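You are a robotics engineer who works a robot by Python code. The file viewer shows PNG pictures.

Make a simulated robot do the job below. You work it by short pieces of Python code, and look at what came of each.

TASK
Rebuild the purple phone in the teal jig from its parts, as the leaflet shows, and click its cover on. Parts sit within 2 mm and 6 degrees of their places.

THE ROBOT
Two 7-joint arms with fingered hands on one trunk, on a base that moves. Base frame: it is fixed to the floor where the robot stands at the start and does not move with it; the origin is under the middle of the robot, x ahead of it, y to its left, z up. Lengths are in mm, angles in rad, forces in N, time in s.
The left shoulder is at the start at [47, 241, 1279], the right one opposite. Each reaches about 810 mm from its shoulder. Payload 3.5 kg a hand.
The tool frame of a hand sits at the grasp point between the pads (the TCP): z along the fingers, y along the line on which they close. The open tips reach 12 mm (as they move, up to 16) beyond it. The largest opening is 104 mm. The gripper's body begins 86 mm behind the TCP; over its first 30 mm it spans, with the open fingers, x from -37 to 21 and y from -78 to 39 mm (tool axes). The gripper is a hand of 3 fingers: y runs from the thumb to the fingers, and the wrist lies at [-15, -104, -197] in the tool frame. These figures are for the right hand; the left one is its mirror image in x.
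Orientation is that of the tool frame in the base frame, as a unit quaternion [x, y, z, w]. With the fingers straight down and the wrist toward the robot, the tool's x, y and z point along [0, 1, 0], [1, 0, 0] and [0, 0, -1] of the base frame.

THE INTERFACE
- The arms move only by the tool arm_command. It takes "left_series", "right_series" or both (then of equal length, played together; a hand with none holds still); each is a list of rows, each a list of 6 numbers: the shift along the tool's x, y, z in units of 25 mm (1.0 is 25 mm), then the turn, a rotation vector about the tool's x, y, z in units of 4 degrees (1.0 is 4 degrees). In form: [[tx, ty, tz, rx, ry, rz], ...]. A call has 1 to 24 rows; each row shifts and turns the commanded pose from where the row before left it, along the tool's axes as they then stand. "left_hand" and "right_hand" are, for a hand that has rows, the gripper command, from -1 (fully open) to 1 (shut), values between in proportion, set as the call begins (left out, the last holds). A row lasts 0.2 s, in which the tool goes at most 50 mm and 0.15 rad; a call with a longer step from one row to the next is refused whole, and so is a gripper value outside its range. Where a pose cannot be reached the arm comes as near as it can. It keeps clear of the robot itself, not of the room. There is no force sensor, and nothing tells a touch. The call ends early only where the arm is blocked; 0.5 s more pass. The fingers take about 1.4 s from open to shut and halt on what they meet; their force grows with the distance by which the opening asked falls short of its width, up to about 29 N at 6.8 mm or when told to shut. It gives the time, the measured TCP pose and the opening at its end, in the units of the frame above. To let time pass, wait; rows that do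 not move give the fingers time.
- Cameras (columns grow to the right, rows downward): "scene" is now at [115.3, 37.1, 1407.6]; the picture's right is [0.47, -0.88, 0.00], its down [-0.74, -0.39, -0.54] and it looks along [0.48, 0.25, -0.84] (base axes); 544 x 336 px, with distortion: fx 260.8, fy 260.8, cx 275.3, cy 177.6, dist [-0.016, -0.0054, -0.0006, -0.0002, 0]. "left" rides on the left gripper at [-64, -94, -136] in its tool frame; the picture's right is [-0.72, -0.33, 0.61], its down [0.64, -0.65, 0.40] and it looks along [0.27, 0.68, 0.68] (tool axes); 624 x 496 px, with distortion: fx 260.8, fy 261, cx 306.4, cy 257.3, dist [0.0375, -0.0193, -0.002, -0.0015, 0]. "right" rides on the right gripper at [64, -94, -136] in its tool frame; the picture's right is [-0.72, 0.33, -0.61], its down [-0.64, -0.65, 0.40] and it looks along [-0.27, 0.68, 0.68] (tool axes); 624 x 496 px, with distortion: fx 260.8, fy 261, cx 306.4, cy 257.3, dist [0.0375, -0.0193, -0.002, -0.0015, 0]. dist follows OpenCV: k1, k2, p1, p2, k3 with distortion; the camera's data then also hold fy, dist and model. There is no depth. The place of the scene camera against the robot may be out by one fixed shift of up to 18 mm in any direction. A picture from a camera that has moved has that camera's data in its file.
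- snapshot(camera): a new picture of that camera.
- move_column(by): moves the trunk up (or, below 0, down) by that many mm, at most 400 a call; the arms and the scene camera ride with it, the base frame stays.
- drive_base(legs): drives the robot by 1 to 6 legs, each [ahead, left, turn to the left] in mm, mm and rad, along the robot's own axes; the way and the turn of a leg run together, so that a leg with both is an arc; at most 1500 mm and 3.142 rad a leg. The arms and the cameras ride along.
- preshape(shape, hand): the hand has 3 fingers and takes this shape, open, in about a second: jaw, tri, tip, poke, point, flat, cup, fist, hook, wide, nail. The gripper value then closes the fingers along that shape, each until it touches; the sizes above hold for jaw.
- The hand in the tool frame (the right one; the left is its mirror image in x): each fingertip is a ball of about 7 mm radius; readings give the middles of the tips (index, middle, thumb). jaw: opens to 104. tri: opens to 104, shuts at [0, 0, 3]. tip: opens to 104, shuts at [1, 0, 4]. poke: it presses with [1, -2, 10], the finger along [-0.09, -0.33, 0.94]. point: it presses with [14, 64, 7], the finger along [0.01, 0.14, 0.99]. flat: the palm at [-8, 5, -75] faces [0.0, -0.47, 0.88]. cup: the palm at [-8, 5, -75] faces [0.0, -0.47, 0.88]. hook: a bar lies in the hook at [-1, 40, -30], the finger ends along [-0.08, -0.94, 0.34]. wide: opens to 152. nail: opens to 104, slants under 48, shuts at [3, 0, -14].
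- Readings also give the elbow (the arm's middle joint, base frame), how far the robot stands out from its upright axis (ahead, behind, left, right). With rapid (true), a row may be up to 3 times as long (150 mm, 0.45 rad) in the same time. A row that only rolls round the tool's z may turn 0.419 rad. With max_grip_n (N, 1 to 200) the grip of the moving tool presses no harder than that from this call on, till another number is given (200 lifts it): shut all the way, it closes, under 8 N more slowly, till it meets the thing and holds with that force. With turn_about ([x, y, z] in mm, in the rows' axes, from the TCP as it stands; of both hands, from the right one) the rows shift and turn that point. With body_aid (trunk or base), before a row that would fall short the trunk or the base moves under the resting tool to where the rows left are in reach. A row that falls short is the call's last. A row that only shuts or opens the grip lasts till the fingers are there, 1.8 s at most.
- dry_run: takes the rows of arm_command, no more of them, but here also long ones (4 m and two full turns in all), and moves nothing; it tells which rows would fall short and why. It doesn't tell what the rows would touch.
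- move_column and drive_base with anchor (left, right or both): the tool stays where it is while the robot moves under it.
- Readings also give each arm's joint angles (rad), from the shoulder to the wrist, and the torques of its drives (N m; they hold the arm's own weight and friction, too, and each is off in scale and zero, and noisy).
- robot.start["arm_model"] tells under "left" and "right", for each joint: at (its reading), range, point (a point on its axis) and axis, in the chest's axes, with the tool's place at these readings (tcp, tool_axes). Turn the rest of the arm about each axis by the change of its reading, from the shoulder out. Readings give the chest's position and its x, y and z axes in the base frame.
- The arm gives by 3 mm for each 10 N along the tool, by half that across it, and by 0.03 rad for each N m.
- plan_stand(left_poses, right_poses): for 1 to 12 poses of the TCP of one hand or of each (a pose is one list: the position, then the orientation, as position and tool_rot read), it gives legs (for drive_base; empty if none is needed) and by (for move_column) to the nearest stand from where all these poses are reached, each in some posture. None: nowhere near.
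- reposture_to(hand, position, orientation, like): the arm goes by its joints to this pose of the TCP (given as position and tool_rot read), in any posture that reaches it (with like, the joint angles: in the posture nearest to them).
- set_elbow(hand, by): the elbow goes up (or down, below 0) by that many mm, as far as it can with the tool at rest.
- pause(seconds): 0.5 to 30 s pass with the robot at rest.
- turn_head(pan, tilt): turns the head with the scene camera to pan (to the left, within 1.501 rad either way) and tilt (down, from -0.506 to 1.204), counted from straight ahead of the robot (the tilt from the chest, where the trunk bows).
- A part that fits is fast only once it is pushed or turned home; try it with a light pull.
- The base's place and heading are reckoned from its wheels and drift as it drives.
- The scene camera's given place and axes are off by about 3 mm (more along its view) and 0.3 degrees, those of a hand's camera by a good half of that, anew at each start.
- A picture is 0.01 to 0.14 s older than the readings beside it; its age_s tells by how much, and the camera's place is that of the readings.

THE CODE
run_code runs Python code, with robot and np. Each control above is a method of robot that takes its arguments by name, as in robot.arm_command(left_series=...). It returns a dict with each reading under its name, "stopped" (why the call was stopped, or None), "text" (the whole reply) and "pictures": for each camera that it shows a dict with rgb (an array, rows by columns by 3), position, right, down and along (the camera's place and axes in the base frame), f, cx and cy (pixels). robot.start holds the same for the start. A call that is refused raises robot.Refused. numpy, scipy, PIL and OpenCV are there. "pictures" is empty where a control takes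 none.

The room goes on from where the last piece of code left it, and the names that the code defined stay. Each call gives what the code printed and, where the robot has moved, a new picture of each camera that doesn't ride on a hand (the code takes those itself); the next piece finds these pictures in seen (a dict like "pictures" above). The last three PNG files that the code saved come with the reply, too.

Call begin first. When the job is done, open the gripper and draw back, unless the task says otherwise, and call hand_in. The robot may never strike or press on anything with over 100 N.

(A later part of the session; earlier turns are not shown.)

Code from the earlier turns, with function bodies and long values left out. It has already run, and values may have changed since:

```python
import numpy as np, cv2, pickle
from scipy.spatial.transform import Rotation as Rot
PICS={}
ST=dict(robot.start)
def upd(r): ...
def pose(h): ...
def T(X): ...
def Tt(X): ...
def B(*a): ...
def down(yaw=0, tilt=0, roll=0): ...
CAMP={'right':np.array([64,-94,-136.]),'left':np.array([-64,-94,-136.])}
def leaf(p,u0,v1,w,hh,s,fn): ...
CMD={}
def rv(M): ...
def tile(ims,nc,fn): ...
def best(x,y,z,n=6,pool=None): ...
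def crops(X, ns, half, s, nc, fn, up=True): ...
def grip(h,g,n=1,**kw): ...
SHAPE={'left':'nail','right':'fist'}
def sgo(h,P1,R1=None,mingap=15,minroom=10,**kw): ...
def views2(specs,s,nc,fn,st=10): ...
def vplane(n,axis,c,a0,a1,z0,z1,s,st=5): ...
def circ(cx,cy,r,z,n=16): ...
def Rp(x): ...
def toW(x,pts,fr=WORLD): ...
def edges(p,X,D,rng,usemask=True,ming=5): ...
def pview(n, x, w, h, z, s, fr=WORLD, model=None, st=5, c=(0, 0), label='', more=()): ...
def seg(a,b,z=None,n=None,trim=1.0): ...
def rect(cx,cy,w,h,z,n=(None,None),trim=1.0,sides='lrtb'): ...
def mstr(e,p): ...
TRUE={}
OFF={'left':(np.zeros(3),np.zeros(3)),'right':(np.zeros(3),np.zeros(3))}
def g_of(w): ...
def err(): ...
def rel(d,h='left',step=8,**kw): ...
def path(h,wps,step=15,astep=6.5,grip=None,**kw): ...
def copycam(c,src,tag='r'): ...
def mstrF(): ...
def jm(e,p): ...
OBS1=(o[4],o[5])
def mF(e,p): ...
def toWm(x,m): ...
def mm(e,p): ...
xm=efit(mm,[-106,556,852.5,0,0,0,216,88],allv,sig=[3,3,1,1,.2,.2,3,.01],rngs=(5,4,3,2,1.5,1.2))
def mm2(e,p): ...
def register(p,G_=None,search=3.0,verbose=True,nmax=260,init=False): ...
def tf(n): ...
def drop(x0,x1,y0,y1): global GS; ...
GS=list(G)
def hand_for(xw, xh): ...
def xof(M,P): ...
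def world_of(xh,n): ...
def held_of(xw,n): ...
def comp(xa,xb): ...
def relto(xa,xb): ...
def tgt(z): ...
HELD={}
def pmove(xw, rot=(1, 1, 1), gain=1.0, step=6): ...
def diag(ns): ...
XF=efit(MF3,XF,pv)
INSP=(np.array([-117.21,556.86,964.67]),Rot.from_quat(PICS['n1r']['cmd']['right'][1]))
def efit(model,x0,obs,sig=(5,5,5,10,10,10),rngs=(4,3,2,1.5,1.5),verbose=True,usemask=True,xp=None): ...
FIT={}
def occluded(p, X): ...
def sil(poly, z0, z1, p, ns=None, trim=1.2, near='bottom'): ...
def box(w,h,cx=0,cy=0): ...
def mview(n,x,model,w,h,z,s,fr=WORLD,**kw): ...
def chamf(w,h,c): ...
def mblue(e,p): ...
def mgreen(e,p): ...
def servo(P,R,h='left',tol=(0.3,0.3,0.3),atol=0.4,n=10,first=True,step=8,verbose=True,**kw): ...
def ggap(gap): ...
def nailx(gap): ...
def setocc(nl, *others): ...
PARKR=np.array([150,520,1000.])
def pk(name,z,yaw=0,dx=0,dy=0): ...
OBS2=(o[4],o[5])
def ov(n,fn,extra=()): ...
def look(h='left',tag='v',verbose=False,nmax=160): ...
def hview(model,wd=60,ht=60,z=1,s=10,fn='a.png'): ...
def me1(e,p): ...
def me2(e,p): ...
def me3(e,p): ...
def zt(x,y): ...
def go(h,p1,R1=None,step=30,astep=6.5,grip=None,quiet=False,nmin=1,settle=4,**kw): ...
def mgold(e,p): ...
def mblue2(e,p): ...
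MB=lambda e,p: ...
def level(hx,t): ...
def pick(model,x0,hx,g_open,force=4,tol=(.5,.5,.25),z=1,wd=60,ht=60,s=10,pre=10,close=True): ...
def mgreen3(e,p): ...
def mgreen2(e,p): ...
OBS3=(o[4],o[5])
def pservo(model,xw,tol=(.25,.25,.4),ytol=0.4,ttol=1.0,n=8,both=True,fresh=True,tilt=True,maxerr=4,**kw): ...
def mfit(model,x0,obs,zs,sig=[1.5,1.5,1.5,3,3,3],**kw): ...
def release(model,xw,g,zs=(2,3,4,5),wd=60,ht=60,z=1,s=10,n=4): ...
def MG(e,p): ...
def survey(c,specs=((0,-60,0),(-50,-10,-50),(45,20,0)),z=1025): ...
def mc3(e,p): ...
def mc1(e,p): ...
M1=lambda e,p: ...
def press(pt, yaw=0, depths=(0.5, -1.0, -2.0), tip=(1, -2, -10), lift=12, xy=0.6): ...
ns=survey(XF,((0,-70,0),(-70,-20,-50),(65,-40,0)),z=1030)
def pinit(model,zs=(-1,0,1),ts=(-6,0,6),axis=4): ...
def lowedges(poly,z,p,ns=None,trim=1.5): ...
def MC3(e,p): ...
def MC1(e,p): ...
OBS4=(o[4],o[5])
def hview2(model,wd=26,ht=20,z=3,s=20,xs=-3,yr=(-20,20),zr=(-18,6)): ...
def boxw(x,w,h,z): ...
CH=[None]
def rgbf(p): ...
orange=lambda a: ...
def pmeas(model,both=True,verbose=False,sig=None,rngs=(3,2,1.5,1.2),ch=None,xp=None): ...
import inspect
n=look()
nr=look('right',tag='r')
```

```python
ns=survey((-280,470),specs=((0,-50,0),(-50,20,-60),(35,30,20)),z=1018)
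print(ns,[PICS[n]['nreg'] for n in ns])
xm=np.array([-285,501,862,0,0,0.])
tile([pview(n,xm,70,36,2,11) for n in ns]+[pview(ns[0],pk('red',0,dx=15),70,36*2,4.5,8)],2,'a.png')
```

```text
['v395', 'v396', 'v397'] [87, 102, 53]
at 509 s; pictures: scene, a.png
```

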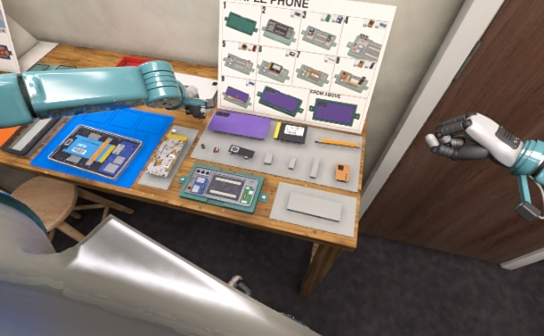

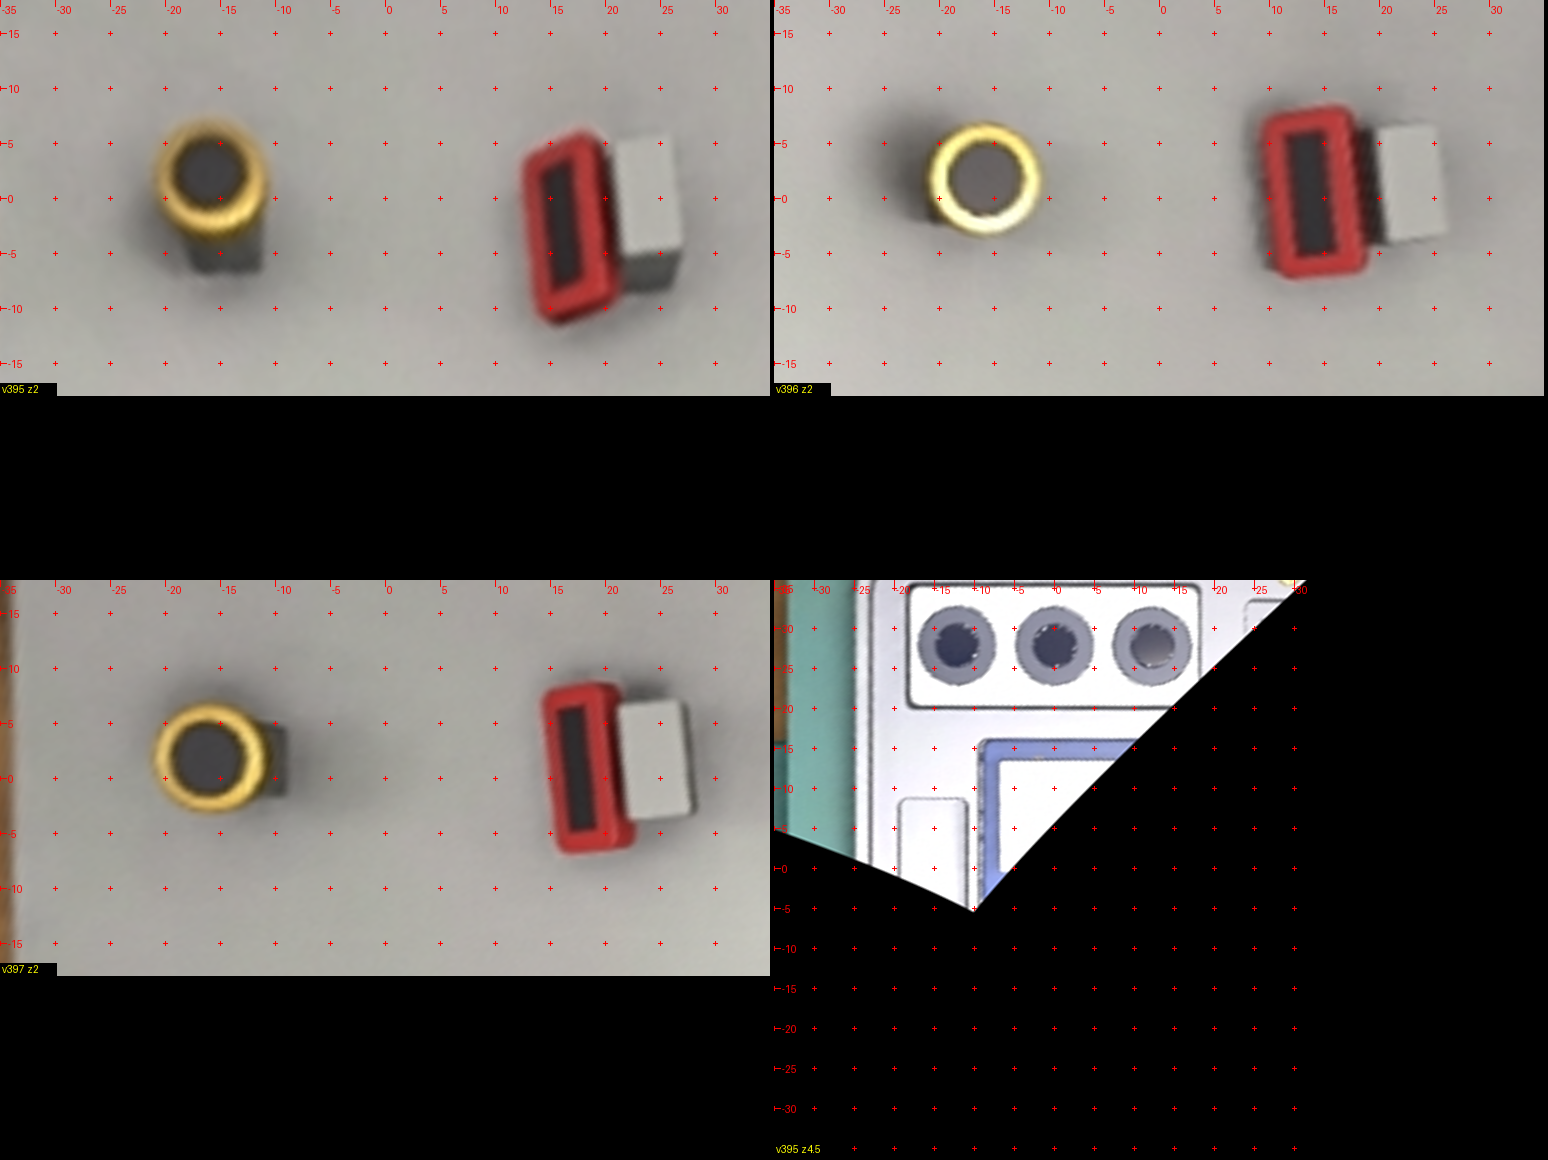

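```python
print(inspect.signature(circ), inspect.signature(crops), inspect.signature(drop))
def mred(e,p):
    L,W,H,sl,sw,sh=e
    return np.concatenate([sil(box(W,L),0,H,p,ns=[4,10,4,10],trim=1.8),rect(0,0,sw,sl,H+sh,n=(2,9),trim=0.8)])
x=efit(mred,[-267,501.5,854.8,4,0,-38,16,8,2.6,11.2,3,0.1],ns,sig=[3,3,3,5,5,15,1,1,1,1,1,.3],rngs=(3,2.5,2,1.5,1.2,1.2)); XR=x
def mmot(e,p):
    r,H,ri,hi=e; out=[]
    for a in np.arange(0,360,15):
        a=np.radians(a); n=np.array([np.cos(a),np.sin(a)]); t=[-n[1],n[0],0]
        facing=(p['cp'][:2]-r*n)@n>0
        z=(0 if facing else H) if p['cp'][2]>H else (H if facing else 0)
        out.append(np.r_[r*n,z,t]); out.append(np.r_[ri*n,H+hi,t])
    return np.array(out)
XM=efit(mmot,[-301,503,861.5,0,0,0,5,2.7,3.4,0.1],ns,sig=[3,3,3,.01,3,3,1,1,1,.3],rngs=(3,2.5,2,1.5,1.2,1.2))
tile([mview(n,XR[:6],lambda e,p:mred(XR[6:],p),24,24,XR[8],20) for n in ns]+[mview(n,XM[:6],lambda e,p:mmot(XM[6:],p),24,24,XM[7],20) for n in ns],3,'a.png')
```

```text
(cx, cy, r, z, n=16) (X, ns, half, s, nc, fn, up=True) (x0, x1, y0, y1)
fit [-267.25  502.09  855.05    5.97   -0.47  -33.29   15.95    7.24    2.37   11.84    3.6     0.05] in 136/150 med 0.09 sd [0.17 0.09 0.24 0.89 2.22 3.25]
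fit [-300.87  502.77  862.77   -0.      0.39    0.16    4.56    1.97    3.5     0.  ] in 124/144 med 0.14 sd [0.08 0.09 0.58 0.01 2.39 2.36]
at 509 s; pictures: a.png
```

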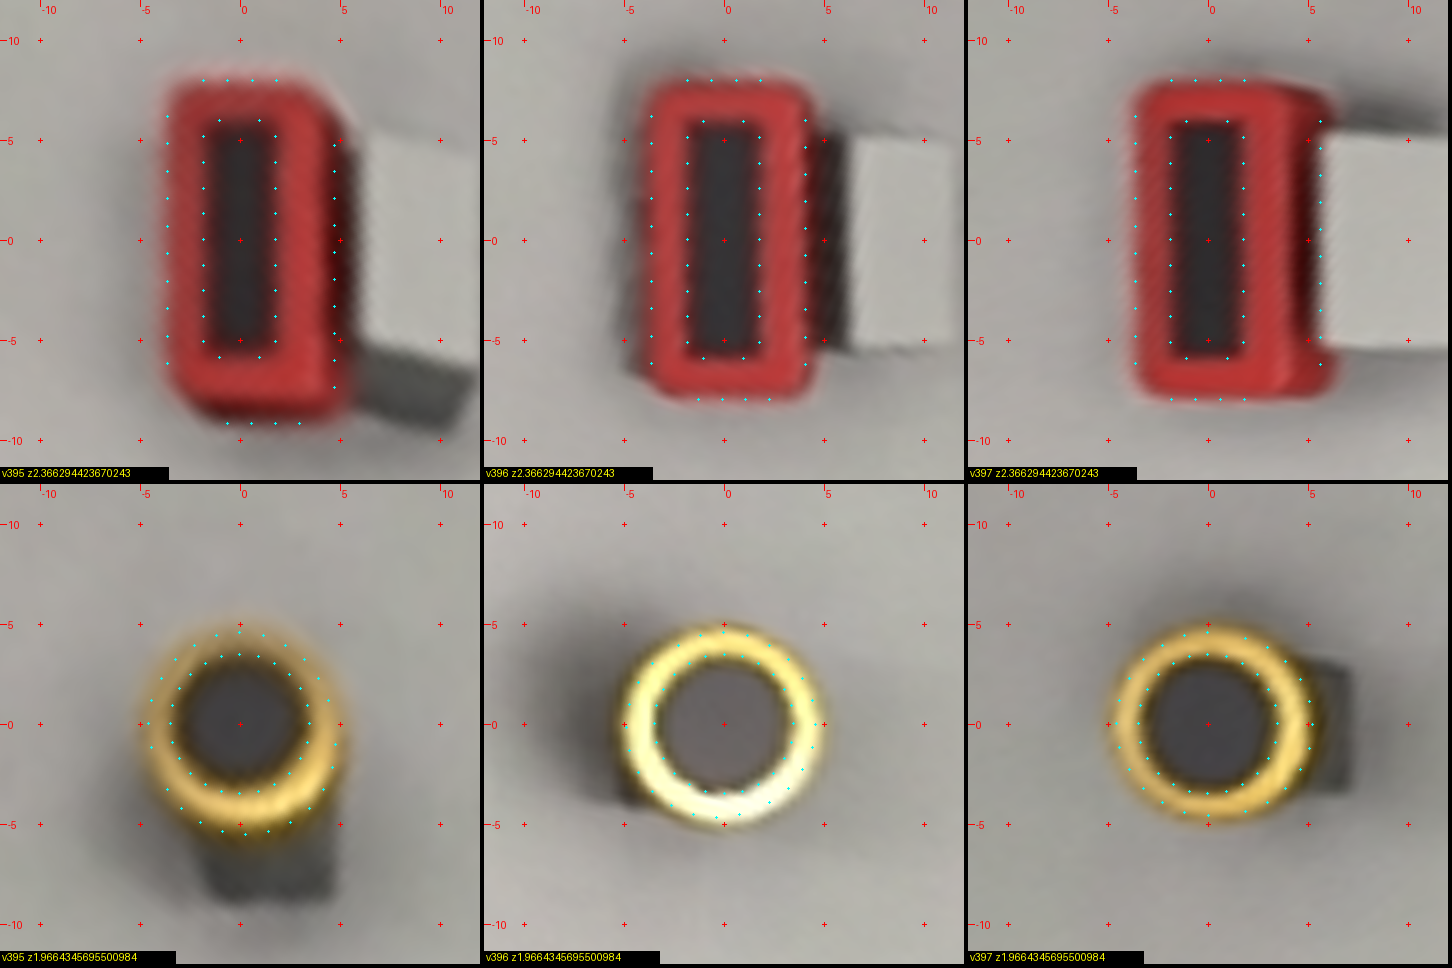

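```python
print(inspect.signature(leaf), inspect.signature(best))
c=pk('motor',4.5); bs=best(c[0],c[1],c[2],4); print(bs)
tile([pview(n,pk('motor',0),24,24,4.5,18) for n in bs],4,'b.png')
from PIL import Image
Image.fromarray(PICS['lf5']['rgb']).resize((1248,992),Image.BICUBIC).save('a.png')
```

```text
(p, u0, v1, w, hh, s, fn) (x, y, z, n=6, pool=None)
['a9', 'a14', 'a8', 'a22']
at 509 s; pictures: b.png, a.png
```

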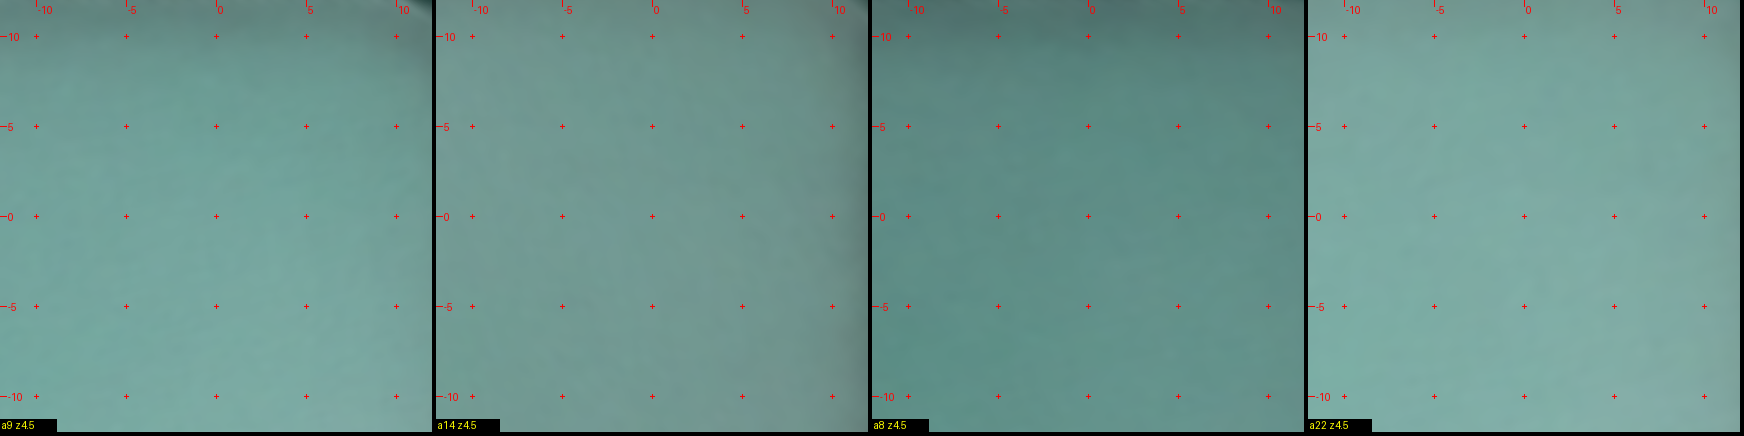

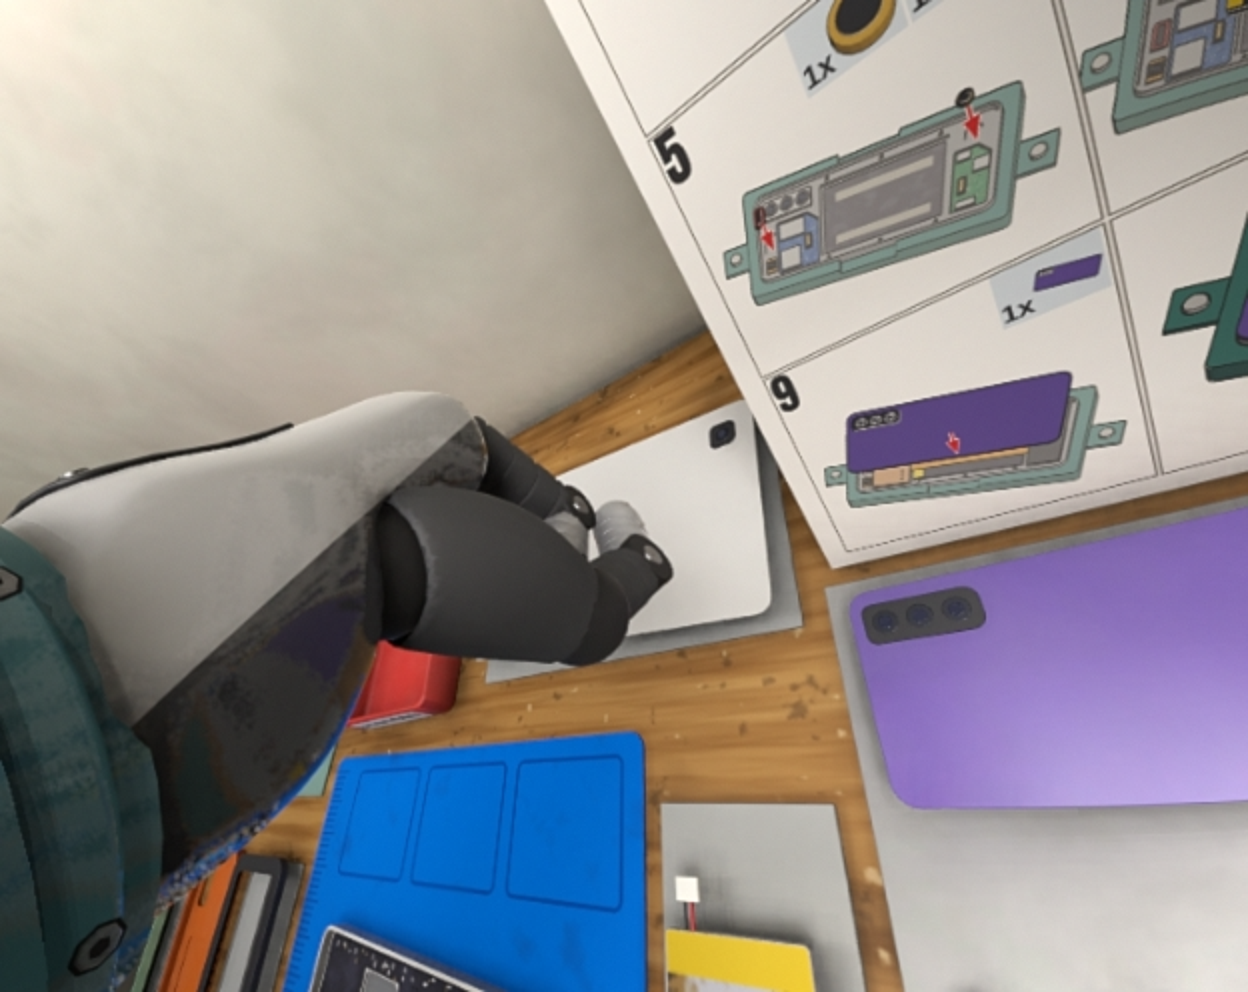

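```python
nL=survey((-275,398),specs=((0,-45,0),(-45,10,-60),(35,-10,20)),z=1022)
nR=survey((-142,420),specs=((0,-45,0),(-45,10,-60),(30,0,20)),z=1022)
print(nL,nR,[PICS[n]['nreg'] for n in nL+nR])
tile([pview(n,pk('red',0,dx=15),60,80,4.5,8) for n in nL]+[pview(n,pk('motor',0),24,24,4.5,20) for n in nR],3,'a.png')
```

```text
['v398', 'v399', 'v400'] ['v401', 'v402', 'v403'] [104, 174, 74, 173, 133, 168]
at 523 s; pictures: scene, a.png
```

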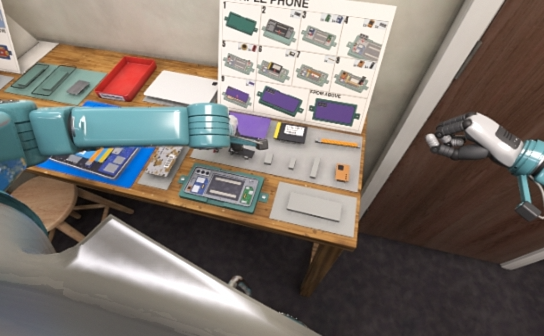

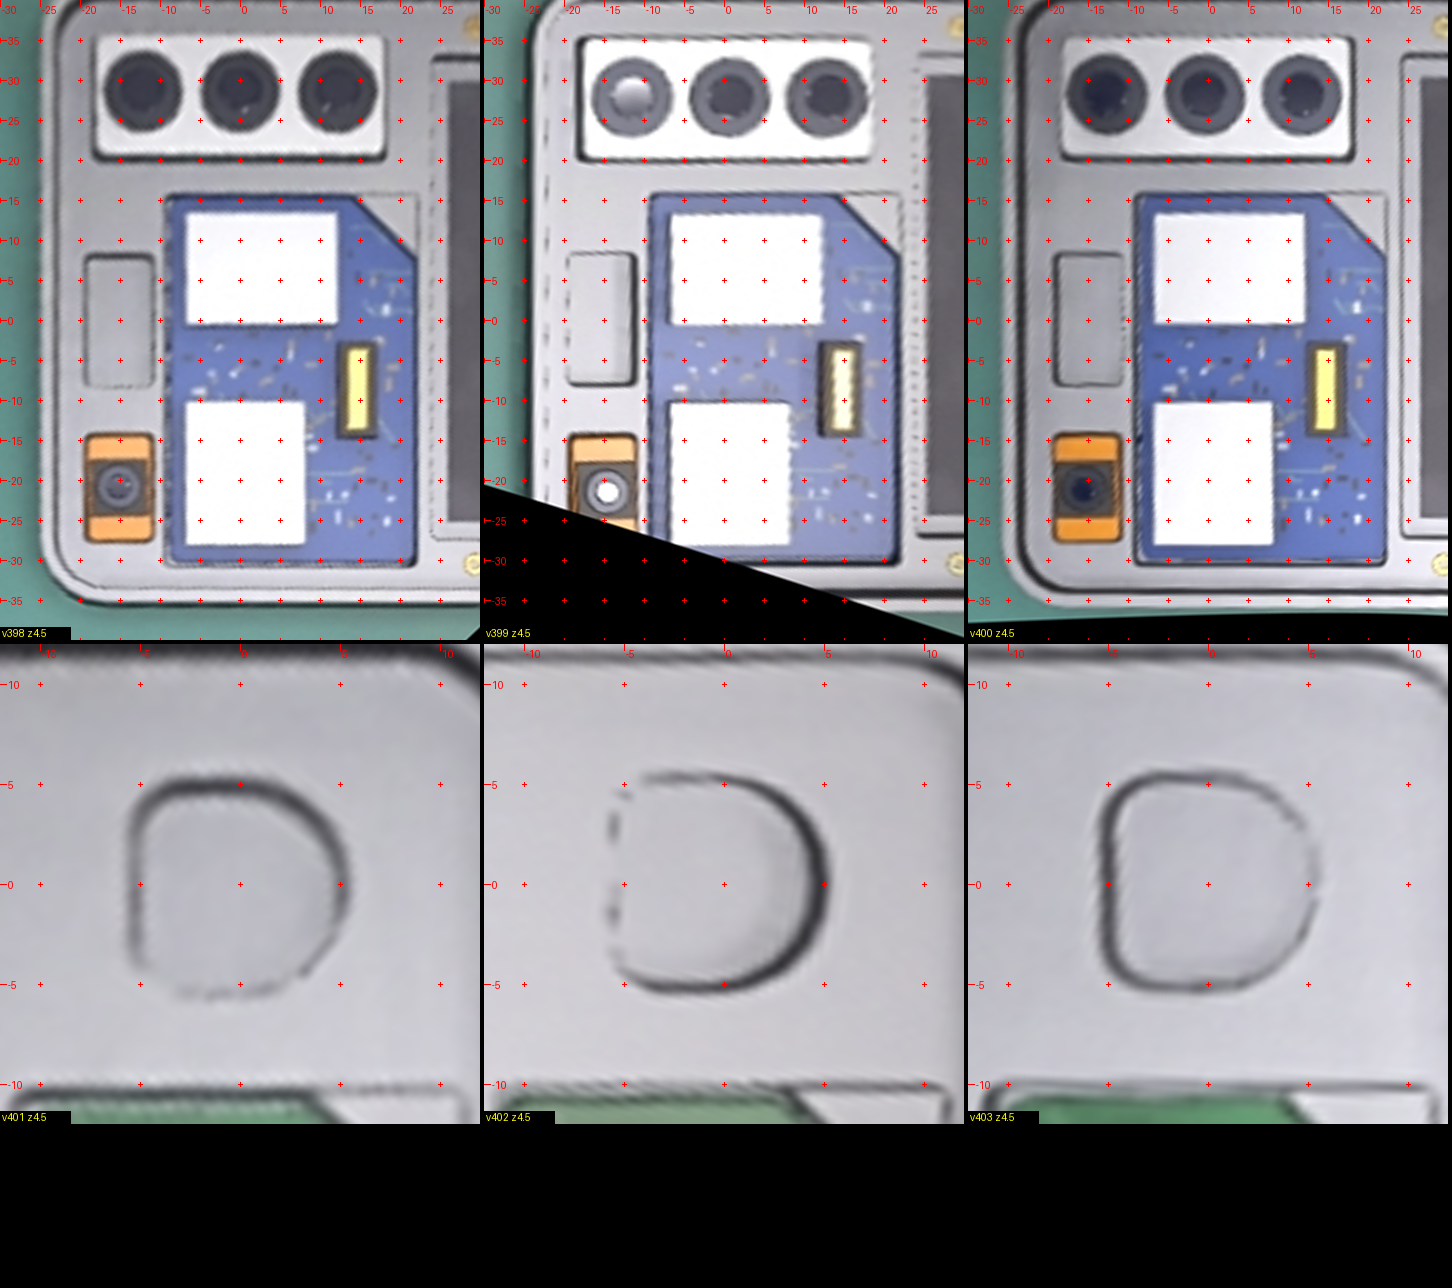

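```python
print(orange if not callable(orange) else 'fn')
CH[0]=orange
XM=efit(mmot,[-300.9,502.8,862,0,0,0,5,2.7,3.5,0.0],ns+['a'+str(i) for i in ()],sig=[3,3,3,.01,.01,.01,1,1,1,.05],rngs=(2,1.5,1.2,1.2))
XR=efit(mred,XR,ns,sig=[3,3,3,5,5,15,1,1,1,1,1,.3],rngs=(2,1.5,1.2,1.2))
CH[0]=None
ims=[crops(B(-285,501,858),[n],30,8,1,'t.png') for n in ()]
tile([mview(n,XR[:6],lambda e,p:mred(XR[6:],p),24,24,XR[8],20) for n in ns]+[mview(n,XM[:6],lambda e,p:mmot(XM[6:],p),24,24,XM[7],20) for n in ns],3,'a.png')
print(OBS1[0],OBS2[0],OBS3[0],OBS4[0],INSP[0])
print([ (np.round(Tt(f['X']),1),f['k']) for f in GS if abs(Tt(f['X'])[0]+285)<35 and abs(Tt(f['X'])[1]-501)<20])
```

```text
fn
fit [-300.85  502.76  862.44    0.      0.      0.      5.29    2.35    2.79   -0.  ] in 132/144 med 0.12 sd [0.06 0.06 0.41 0.01 0.01 0.01]
fit [-267.22  502.12  855.28    5.95    0.15  -36.27   16.7     8.79    2.34   10.92    2.51   -0.05] in 135/147 med 0.10 sd [0.2  0.1  0.33 0.84 2.23 3.19]
[-136.58  526.89  951.88] [-161.94  467.18  939.79] [-70.04 522.49 908.57] [-179.45  506.04  915.77] [-117.21  556.86  964.67]
[(array([-266.9,  508.7,  857.8]), 0), (array([-260. ,  494.1,  859. ]), 0), (array([-268.3,  495.3,  854.6]), 0), (array([-260.7,  493.8,  858.7]), 0), (array([-254. ,  503.2,  859.2]), 0), (array([-254.2,  503.4,  859.2]), 0)]
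at 523 s; pictures: a.png
```

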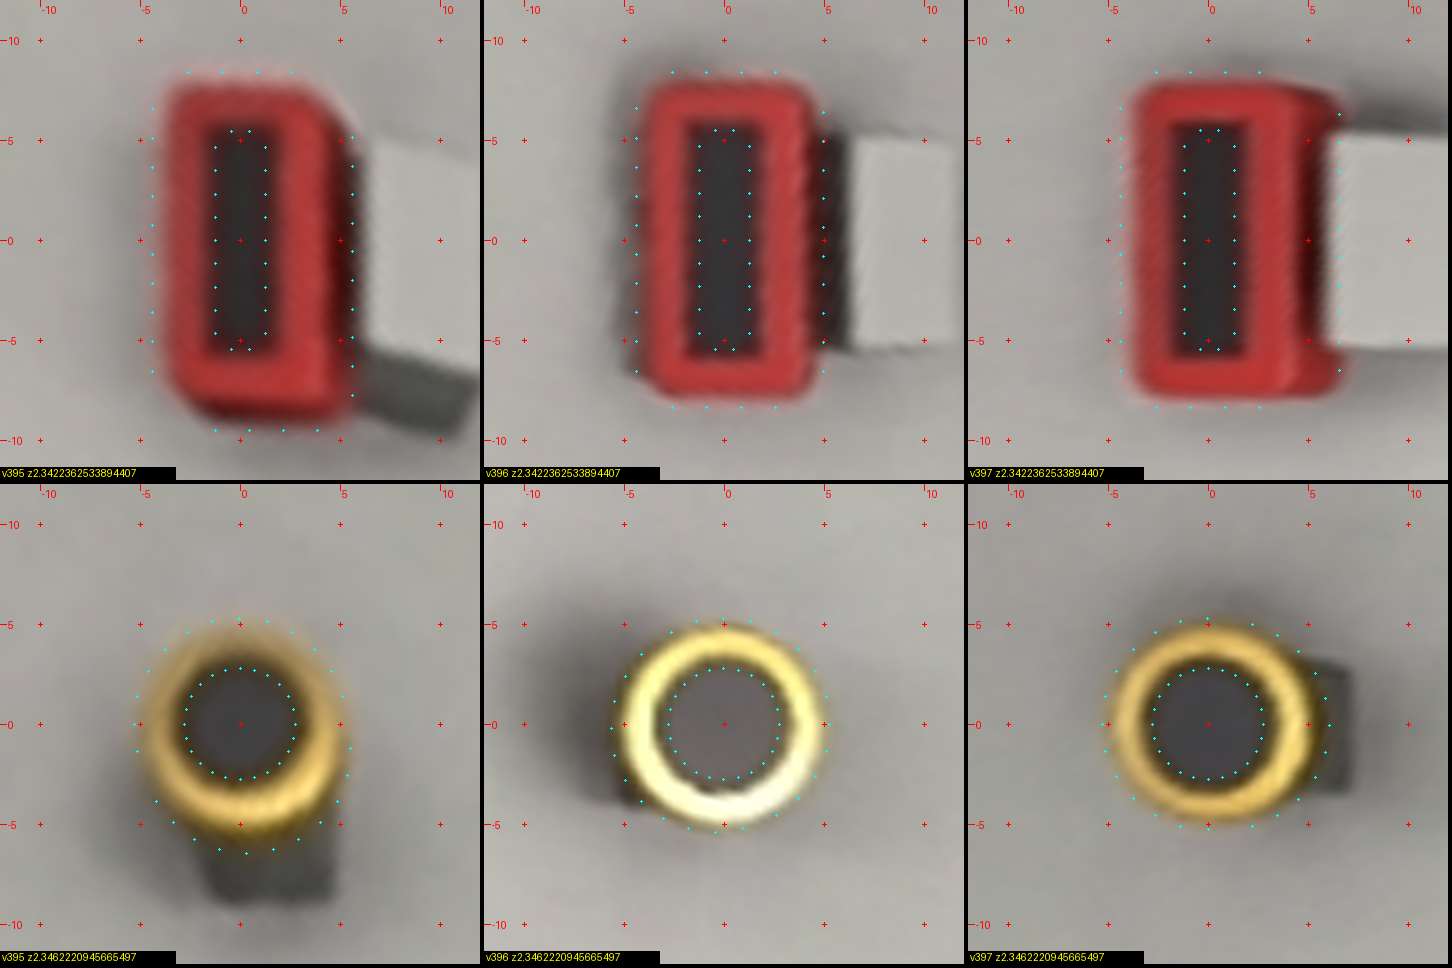

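```python
drop(-272,-262,490,512)
MMc=lambda e,p:mmot([5.3,2.6,2.85,0.0],p)
MM=lambda e,p:mmot([4.75,2.6,3.45,0.0],p)
xm=np.array([-300.86,502.76,862.15,0,0,0])
sgo('left',(-290,480,930),down(0))
upd(robot.preshape(shape='nail',hand='left')); SHAPE['left']='nail'
grip('left',ggap(20),6); print(ST['left_grip_width'],ST['left_fingertips'])
hx=np.array([2.9,0.4,6.3,0,0,0]); P,Rr=hand_for(xm,hx); print(P)
go('left',P+[0,0,25],Rr); 
pick(MM,xm,hx,ggap(20),wd=30,ht=30,z=2.6,s=20,close=False)
```

```text
left at [-290.2  477.4  931.4] err [-0.2 -2.6  1.4] rot err [-0.09 -0.07 -0.05] w 0.1
15.5 [[-2.6, 14.9, -13.6], [8.1, -4.5, -47.7], [-2.0, -14.7, -15.6]]
[-303.76  502.36  855.85]
left at [-304.   500.1  882. ] err [-0.2 -2.2  1.1] rot err [-0.07  0.09 -0.05] w 15.5
v405 it 1 err [ 0.42  0.13 -0.58] [-0.09  0.05 -0.04] n 109
v414 it 8 err [-0.01  0.17  0.31] [-0.09  0.07 -0.03] n 102
fit [-300.79  502.86  862.15    0.      0.      0.  ] in 26/34 med 0.17 sd [0.19 0.23 0.01 3.   0.01 0.01]
before closing [ 2.97  0.32  6.    0.03  0.09 -0.07] 15.5 [[-2.6, 14.9, -13.6], [8.1, -4.5, -47.7], [-2.0, -14.7, -15.6]]
at 543 s; pictures: scene, a.png
```

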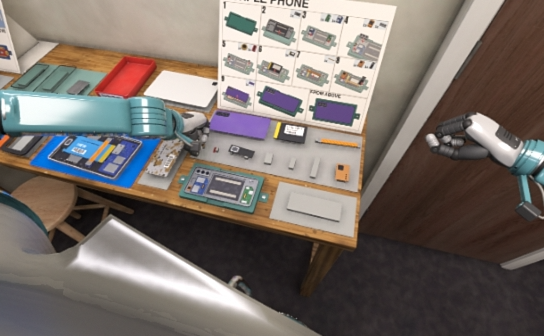

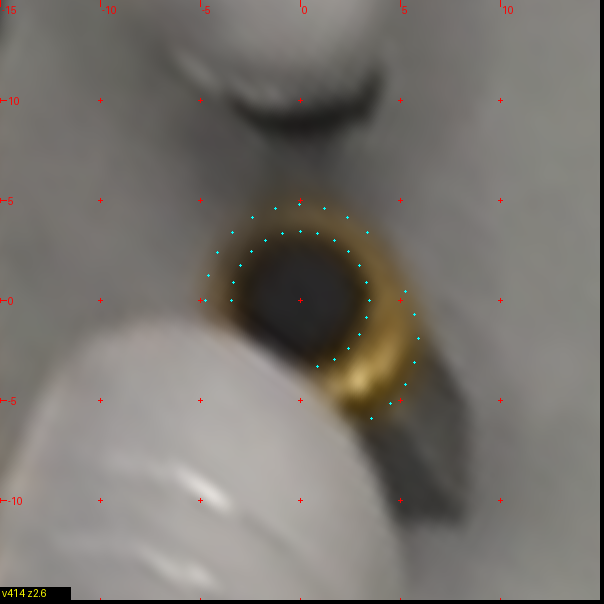

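```python
grip('left',1.0,1,max_grip_n=4); grip('left',None,3); print(ST['left_grip_width'],ST['left_fingertips'])
w=pmeas(MM,both=False,verbose=True,sig=[2,2,.3,.01,1,1]); print(w)
im0=mview(HELD['n'][0],HELD['x'],MM,30,30,2.6,20,tf(HELD['n'][0]))
rel((0,0,12),step=4)
w=pmeas(MM,both=False,verbose=True,sig=[2,2,.3,.01,1,1]); print(w,ST['left_grip_width'])
tile([im0,mview(HELD['n'][0],HELD['x'],MM,30,30,2.6,20,tf(HELD['n'][0]))],2,'a.png')
```

```text
3.8 [[-3.7, 8.5, -12.7], [7.8, -4.5, -55.2], [-1.9, -12.2, -15.6]]
fit [ 1.94 -0.51  5.99  0.03  0.1  -0.07] in 6/8 med 0.13 sd [0.31 0.71 0.3  0.01 1.   1.  ]
[-301.82  501.98  862.52   -0.      0.02   -0.02]
fit [ 1.95 -0.45  6.    0.03  0.1  -0.08] in 8/9 med 0.16 sd [0.3  0.69 0.3  0.01 1.   1.  ]
[-301.61  501.69  873.95   -0.01    0.02   -0.02] 3.2
at 547 s; pictures: scene, a.png
```

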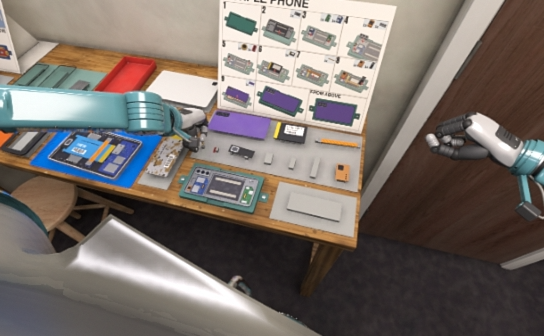

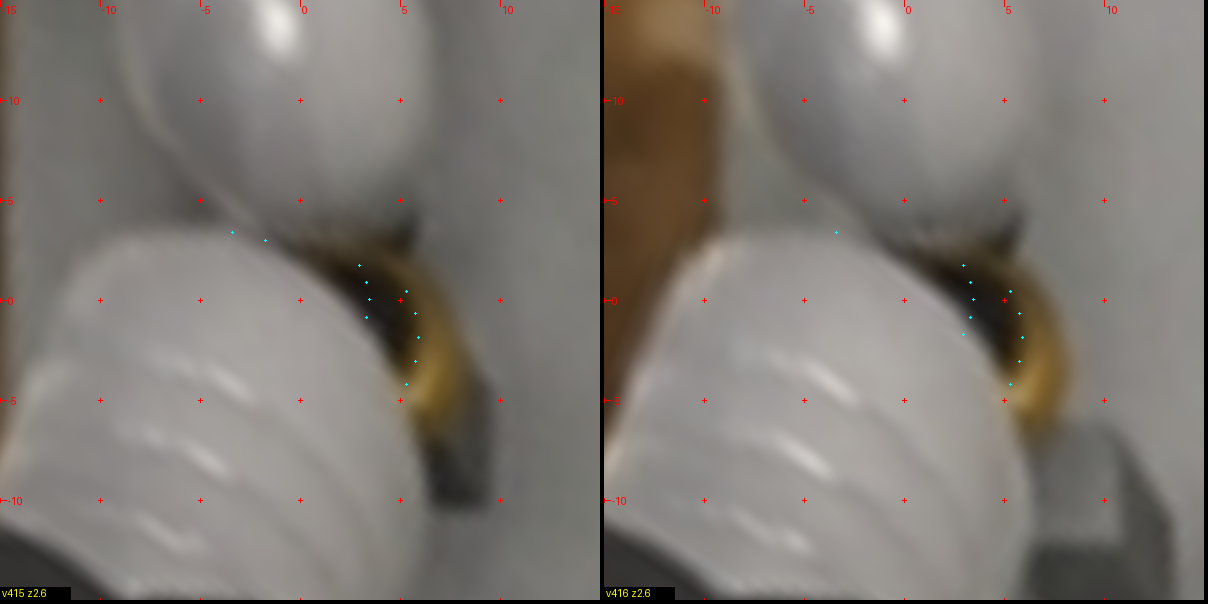

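```python
HELD['x']=np.array([3.8,-1.9,5.5,0,0,0.])
rel((0,0,25),step=10)
P,Rr=hand_for(pk('motor',32),HELD['x']); sgo('left',P,Rr,step=25)
P,Rr=hand_for(pk('motor',16),HELD['x']); go('left',P-OFF['left'][0],Rr,step=8)
sgo('right',(20,520,970),OBS3[1]); sgo('right',OBS3[0],OBS3[1])
KW=dict(xp=HELD['x'].copy(),sig=[1.5,1.5,1.5,.01,4,6],rngs=(2.5,2,1.5,1.2),ch=orange)
w=pmeas(MMc,True,**KW); print(HELD['x'],relto(pk('motor',0),w),FIT['q'],FIT['sd'],ST['left_grip_width'])
hview2(MMc)
```

```text
left at [-146.7  425.   884.2] err [-0.4 -1.1 -0.2] rot err [-0.09 -0.07 -0.15] w 3.2
left at [-144.7  427.1  866.4] err [ 1.2 -1.6 -1.4] rot err [-0.09 -0.07 -0.15] w 3.2
right at [ 19.1 521.  969.6] err [-0.9  1.  -0.4] rot err [-0.28 -0.44  0.04] w 0.0
right at [-70.6 523.4 910.3] err [-0.6  0.9  1.7] rot err [-0.03 -0.34 -0.11] w 0.0
[ 3.52 -1.37  5.54 -0.   -0.15 -0.29] [ 0.8   0.64 14.08 -0.11 -0.25 -0.24] (np.int64(36), 58) [0.33 0.36 0.3  0.01 3.28 3.52] 3.2
at 556 s; pictures: scene, a.png
```

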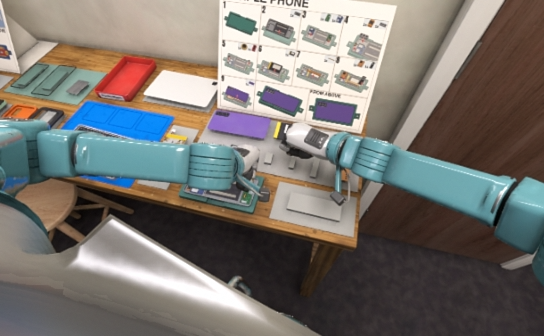

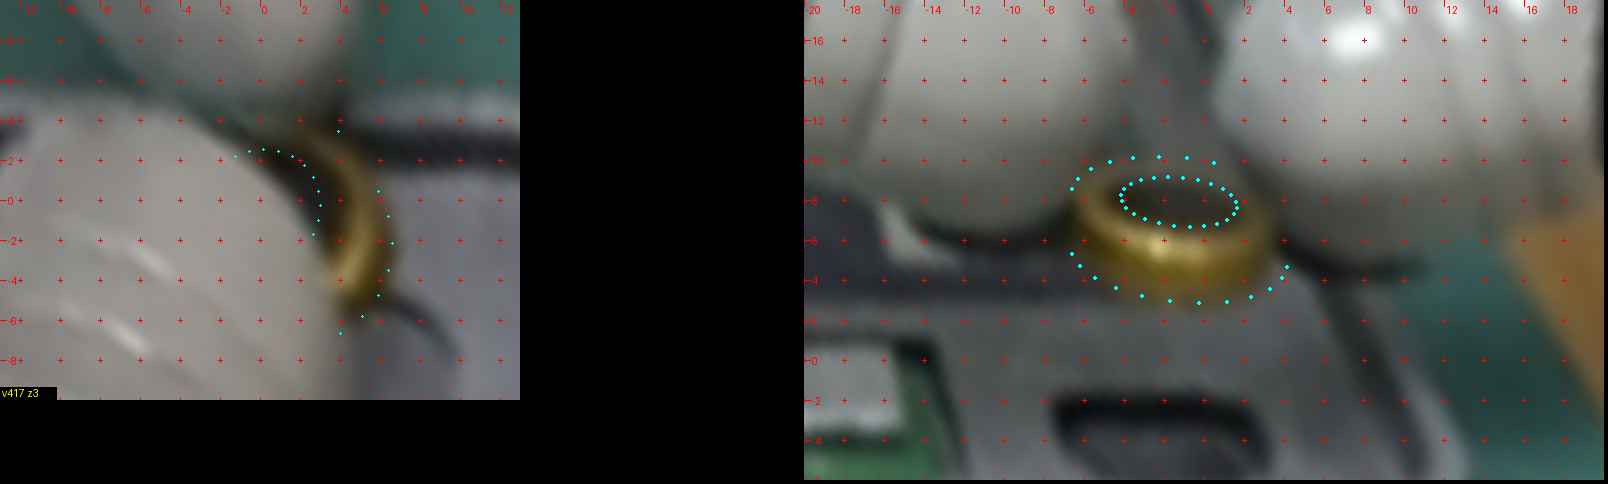

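```python
nl,nr=HELD['n']; obs=[(nl,tf(nl)),(nr,tf(nl))]
ims=[]
for ch,m in((orange,lambda e,p:mmot([5.1,2.6,3.05,0.0],p)),(None,lambda e,p:mmot([4.9,2.6,3.4,0.0],p))):
    CH[0]=ch
    for rx in(0,-8,-16):
        x=efit(m,[3.5,-1.5,5.5,0,rx,0],obs,usemask=False,sig=[2,2,2,.01,12,12],rngs=(2,1.5,1.2,1.2))
CH[0]=None
crops(B(HELD['w'][:3]),[nl,nr],22,18,2,'a.png')
```

```text
fit [ 3.77 -1.14  5.79  0.    1.74  3.13] in 39/58 med 0.35 sd [0.35 0.4  0.38 0.01 5.5  5.57]
fit [ 3.91 -1.63  5.76 -0.   -3.73 -0.06] in 37/63 med 0.36 sd [0.39 0.52 0.32 0.01 5.57 4.61]
fit [ 4.1  -2.17  6.17 -0.   -9.79  2.99] in 36/61 med 0.41 sd [0.39 0.49 0.42 0.01 5.54 6.24]
fit [ 4.33 -1.77  5.62  0.   -2.5  -1.21] in 49/66 med 0.22 sd [0.31 0.25 0.19 0.01 3.04 2.39]
fit [ 4.28 -1.81  5.6   0.   -3.28 -1.18] in 51/66 med 0.17 sd [0.32 0.24 0.19 0.01 3.01 2.44]
fit [ 4.15 -1.64  5.55  0.   -5.75 -1.69] in 39/64 med 0.33 sd [0.37 0.31 0.23 0.01 4.74 2.74]
Traceback (most recent call last):
  File "code114", line 8, in <module>
    crops(B(HELD['w'][:3]),[nl,nr],22,18,2,'a.png')
    ~~~~~^^^^^^^^^^^^^^^^^^^^^^^^^^^^^^^^^^^^^^^^^^
  File "code23", line 8, in crops
    im=Image.fromarray(warp(p,B(X)-r*half[0]-dn*half[1],r,dn,2*half[0],2*half[1],s)); dr=ImageDraw.Draw(im)
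                                     ~~~~^^^
TypeError: 'int' object is not subscriptable
at 556 s; pictures: none, as the robot has not moved
```

```python
MM=lambda e,p:mmot([4.9,2.6,3.4,0.0],p)
HELD['x']=np.array([4.28,-1.8,5.6,0,-3,-1.])
KW=dict(xp=HELD['x'].copy(),sig=[1,1,1,.01,3,3],rngs=(1.8,1.4,1.2))
xw=pk('motor',10.5); xw[4]+=1.5
w=pservo(MM,xw,tol=(.5,.5,.8),ytol=20,ttol=3,n=3,maxerr=6,**KW)
xw=pk('motor',8.0,dx=-0.1); xw[4]+=1.5
w=pservo(MM,xw,tol=(.25,.25,.7),ytol=20,tilt=False,fresh=False,n=8,**KW); print(HELD['ok'])
hview2(MM)
```

```text
v419 err [1.63 0.17 3.67] rot [-4.59 -1.03 -0.12] held [ 4.36 -1.83  5.64  0.   -2.99 -1.08] q 49/66 offz -1.3
v421 err [0.13 1.05 0.66] rot [-0.59 -0.45 -0.16] held [ 4.49 -1.93  5.68  0.   -2.87 -1.45] q 53/66 offz -1.0
v423 err [-0.93  0.56  0.52] rot [-1.14 -0.66 -0.15] held [ 4.5  -1.95  5.7   0.   -3.41 -1.67] q 50/66 offz -0.8
v425 err [-0.67 -0.5   0.46] rot [-0.59 -0.63 -0.15] held [ 4.53 -1.97  5.71  0.   -2.84 -1.65] q 52/66 offz -0.6
v425 err [-0.57 -0.5   2.96] rot [-0.59 -0.63 -0.15] held [ 4.53 -1.97  5.71  0.   -2.84 -1.65] q 52/66 offz -0.6
v427 err [-0.44 -0.42 -0.24] rot [-0.47 -0.75 -0.15] held [ 4.56 -1.94  5.75  0.   -2.71 -1.78] q 52/65 offz -1.2
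v429 err [-0.33 -0.37  0.45] rot [-0.35 -0.51 -0.11] held [ 4.56 -1.96  5.72  0.   -3.   -1.28] q 53/65 offz -0.6
v431 err [-0.2  -0.25  0.56] rot [-0.54 -0.62 -0.12] held [ 4.59 -2.    5.77  0.   -3.18 -1.41] q 49/66 offz -0.3
True
at 560 s; pictures: scene, a.png
```

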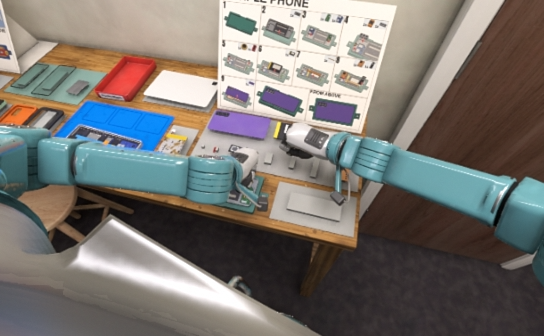

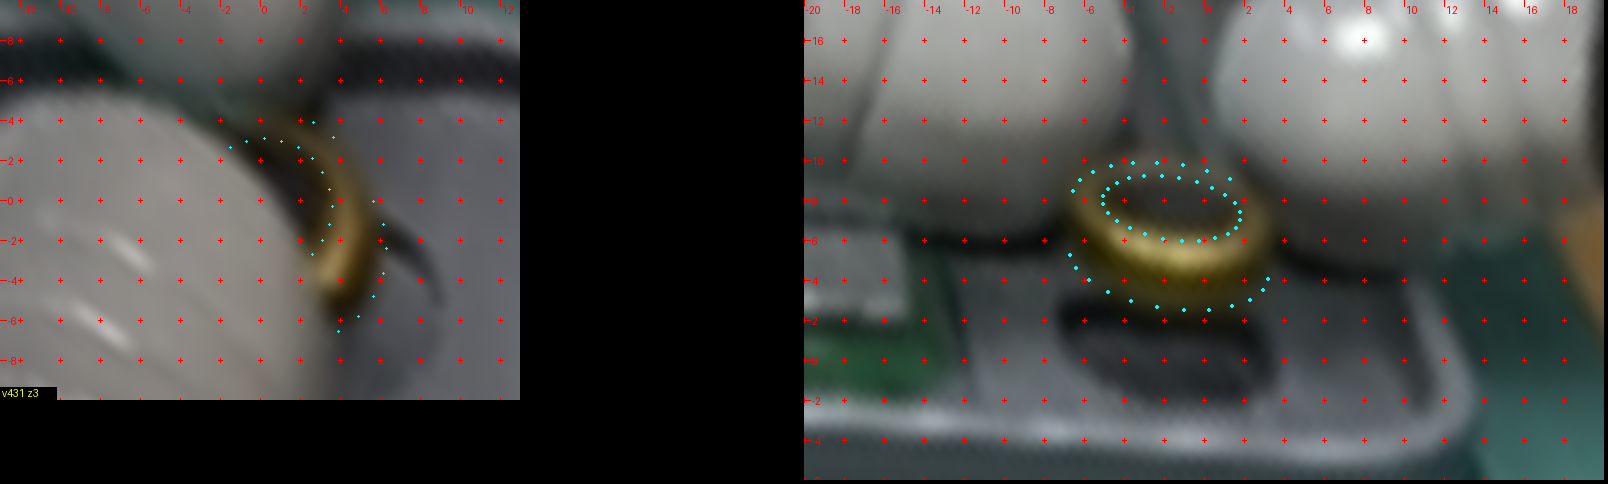

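```python
xw=pk('motor',7.5,dx=0.1); xw[4]+=1.5
w=pservo(MM,xw,tol=(.22,.22,.8),ytol=20,tilt=False,fresh=False,n=8,**KW); print(HELD['ok'])
if HELD['ok']: XMo=release(MM,pk('motor',0),ggap(16),wd=26,ht=26,z=2.6,s=20)
else: hview2(MM)
```

```text
v431 err [-0.4  -0.25  1.06] rot [-0.54 -0.62 -0.12] held [ 4.59 -2.    5.77  0.   -3.18 -1.41] q 49/66 offz -0.3
v433 err [-0.42 -0.2   0.02] rot [ 0.01 -0.73 -0.12] held [ 4.57 -1.96  5.76  0.   -2.62 -1.54] q 52/65 offz -0.7
v435 err [0.31 0.98 0.97] rot [-0.66 -0.67 -0.12] held [ 4.52 -1.93  5.74  0.   -3.27 -1.47] q 49/64 offz 0.3
v437 err [ 0.59  0.02 -0.07] rot [ 0.21 -0.38 -0.1 ] held [ 4.55 -1.96  5.75  0.   -2.42 -1.19] q 52/65 offz -0.2
v439 err [-0.35 -0.23 -0.03] rot [-0.35 -0.88 -0.13] held [ 4.54 -1.93  5.75  0.   -2.98 -1.68] q 54/65 offz -0.3
v441 err [ 0.54 -0.07 -0.11] rot [-0.04 -0.62 -0.12] held [ 4.56 -1.97  5.74  0.   -2.67 -1.43] q 48/64 offz -0.3
v443 err [ 0.62 -0.06 -0.08] rot [-0.01 -0.62 -0.12] held [ 4.55 -1.96  5.71  0.   -2.63 -1.42] q 49/66 offz -0.4
v445 err [-0.35 -0.28 -0.02] rot [-0.33 -0.79 -0.12] held [ 4.55 -1.93  5.74  0.   -2.96 -1.58] q 53/65 offz -0.4
v447 err [-0.41 -0.27 -0.08] rot [-0.17 -0.9  -0.13] held [ 4.53 -1.92  5.72  0.   -2.8  -1.7 ] q 49/64 offz -0.4
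False
at 566 s; pictures: scene, a.png
```

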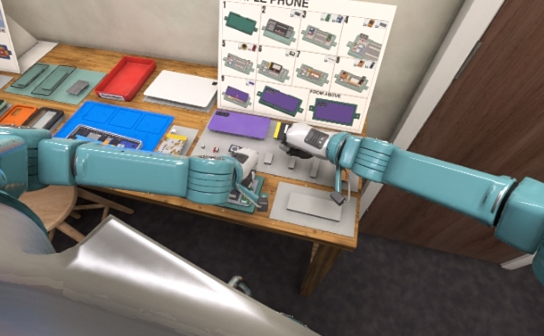

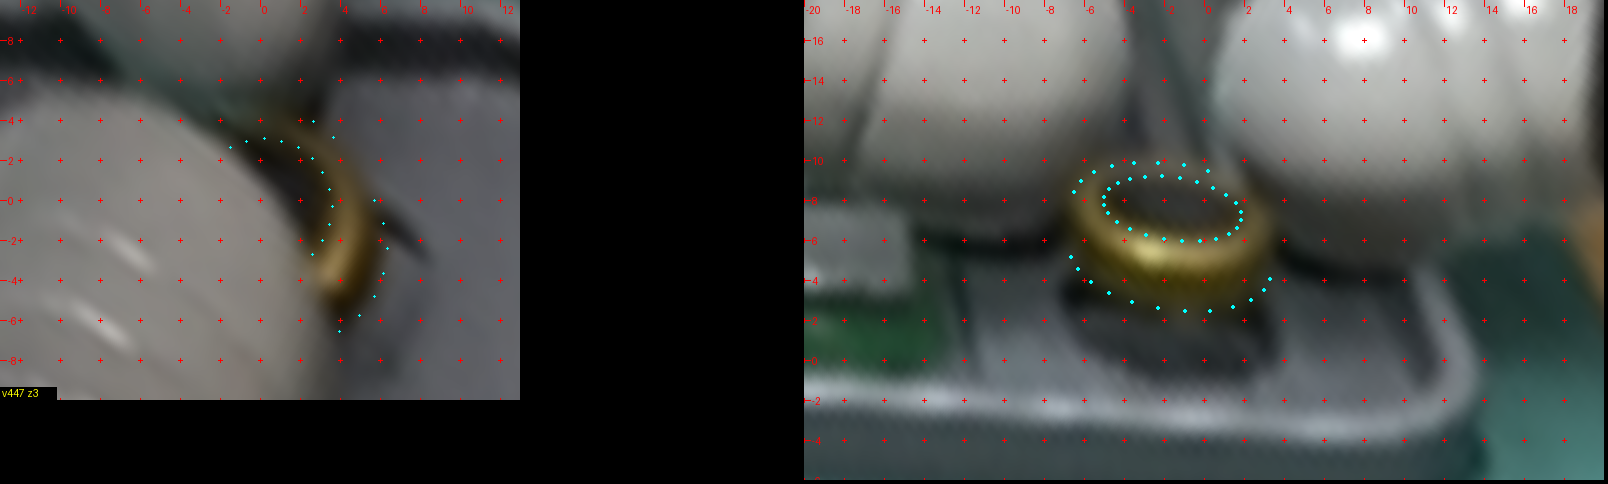

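```python
src='''
def wshift(d,c):
    # shift the table point c (riding with the left hand) by d (x,y) with a turn about the wrist
    P,R=CMD['left']; Wc=P+R.apply([15,-104,-197]); Wt=TRUE['left'][0]+TRUE['left'][1]@np.array([15,-104,-197.])
    r=B(c)-Wt; db=B(d[0],d[1],0); db[2]=-(db[:2]@r[:2])/r[2]
    dR=Rot.from_rotvec(np.cross(r,db)/(r@r))
    go('left',Tt(Wc+dR.apply(P-Wc)),dR*R,quiet=True,step=5,settle=2)
def pfine(model,xw,tol=.2,n=6,fresh=False,both=True,gain=0.8,**kw):
    HELD['ok']=False
    for i in range(n+1):
        if fresh or i: pmeas(model,both,**kw)
        w=HELD['w']; e=w[:3]-xw[:3]; v=np.degrees(rv(Rp(w)@Rp(xw).T))
        print(HELD['n'][0],'fine',e,'rot',v,'q %d/%d'%FIT['q'])
        if FIT['q'][0]<0.55*FIT['q'][1]: print('poor fit'); break
        if np.abs(e[:2]).max()<tol: HELD['ok']=True; break
        if i==n or np.abs(e[:2]).max()>1.5: break
        wshift(-gain*e[:2],w[:3])
    return HELD['w']
'''
open('libN.py','w').write(src); exec(src)
w=pfine(MM,xw,**KW); print(HELD['ok'])
if HELD['ok']: XMo=release(MM,pk('motor',0),ggap(16),wd=26,ht=26,z=2.6,s=20)
else: hview2(MM)
```

```text
v447 fine [-0.41 -0.27 -0.08] rot [-0.17 -0.9  -0.13] q 49/64
v449 fine [-0.37 -0.28 -0.07] rot [-0.05 -0.79 -0.13] q 50/65
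v451 fine [ 0.31  0.99 -0.12] rot [-0.41 -0.5  -0.11] q 52/65
v453 fine [-0.22 -0.23  0.03] rot [-0.3  -0.91 -0.14] q 53/65
v455 fine [ 0.61 -0.06 -0.07] rot [-0.01 -0.49 -0.11] q 49/66
v457 fine [ 0.71 -0.06 -0.04] rot [-0.   -0.54 -0.11] q 48/66
v459 fine [-0.26 -0.25  0.04] rot [-0.21 -0.88 -0.13] q 53/65
False
at 570 s; pictures: scene, a.png
```

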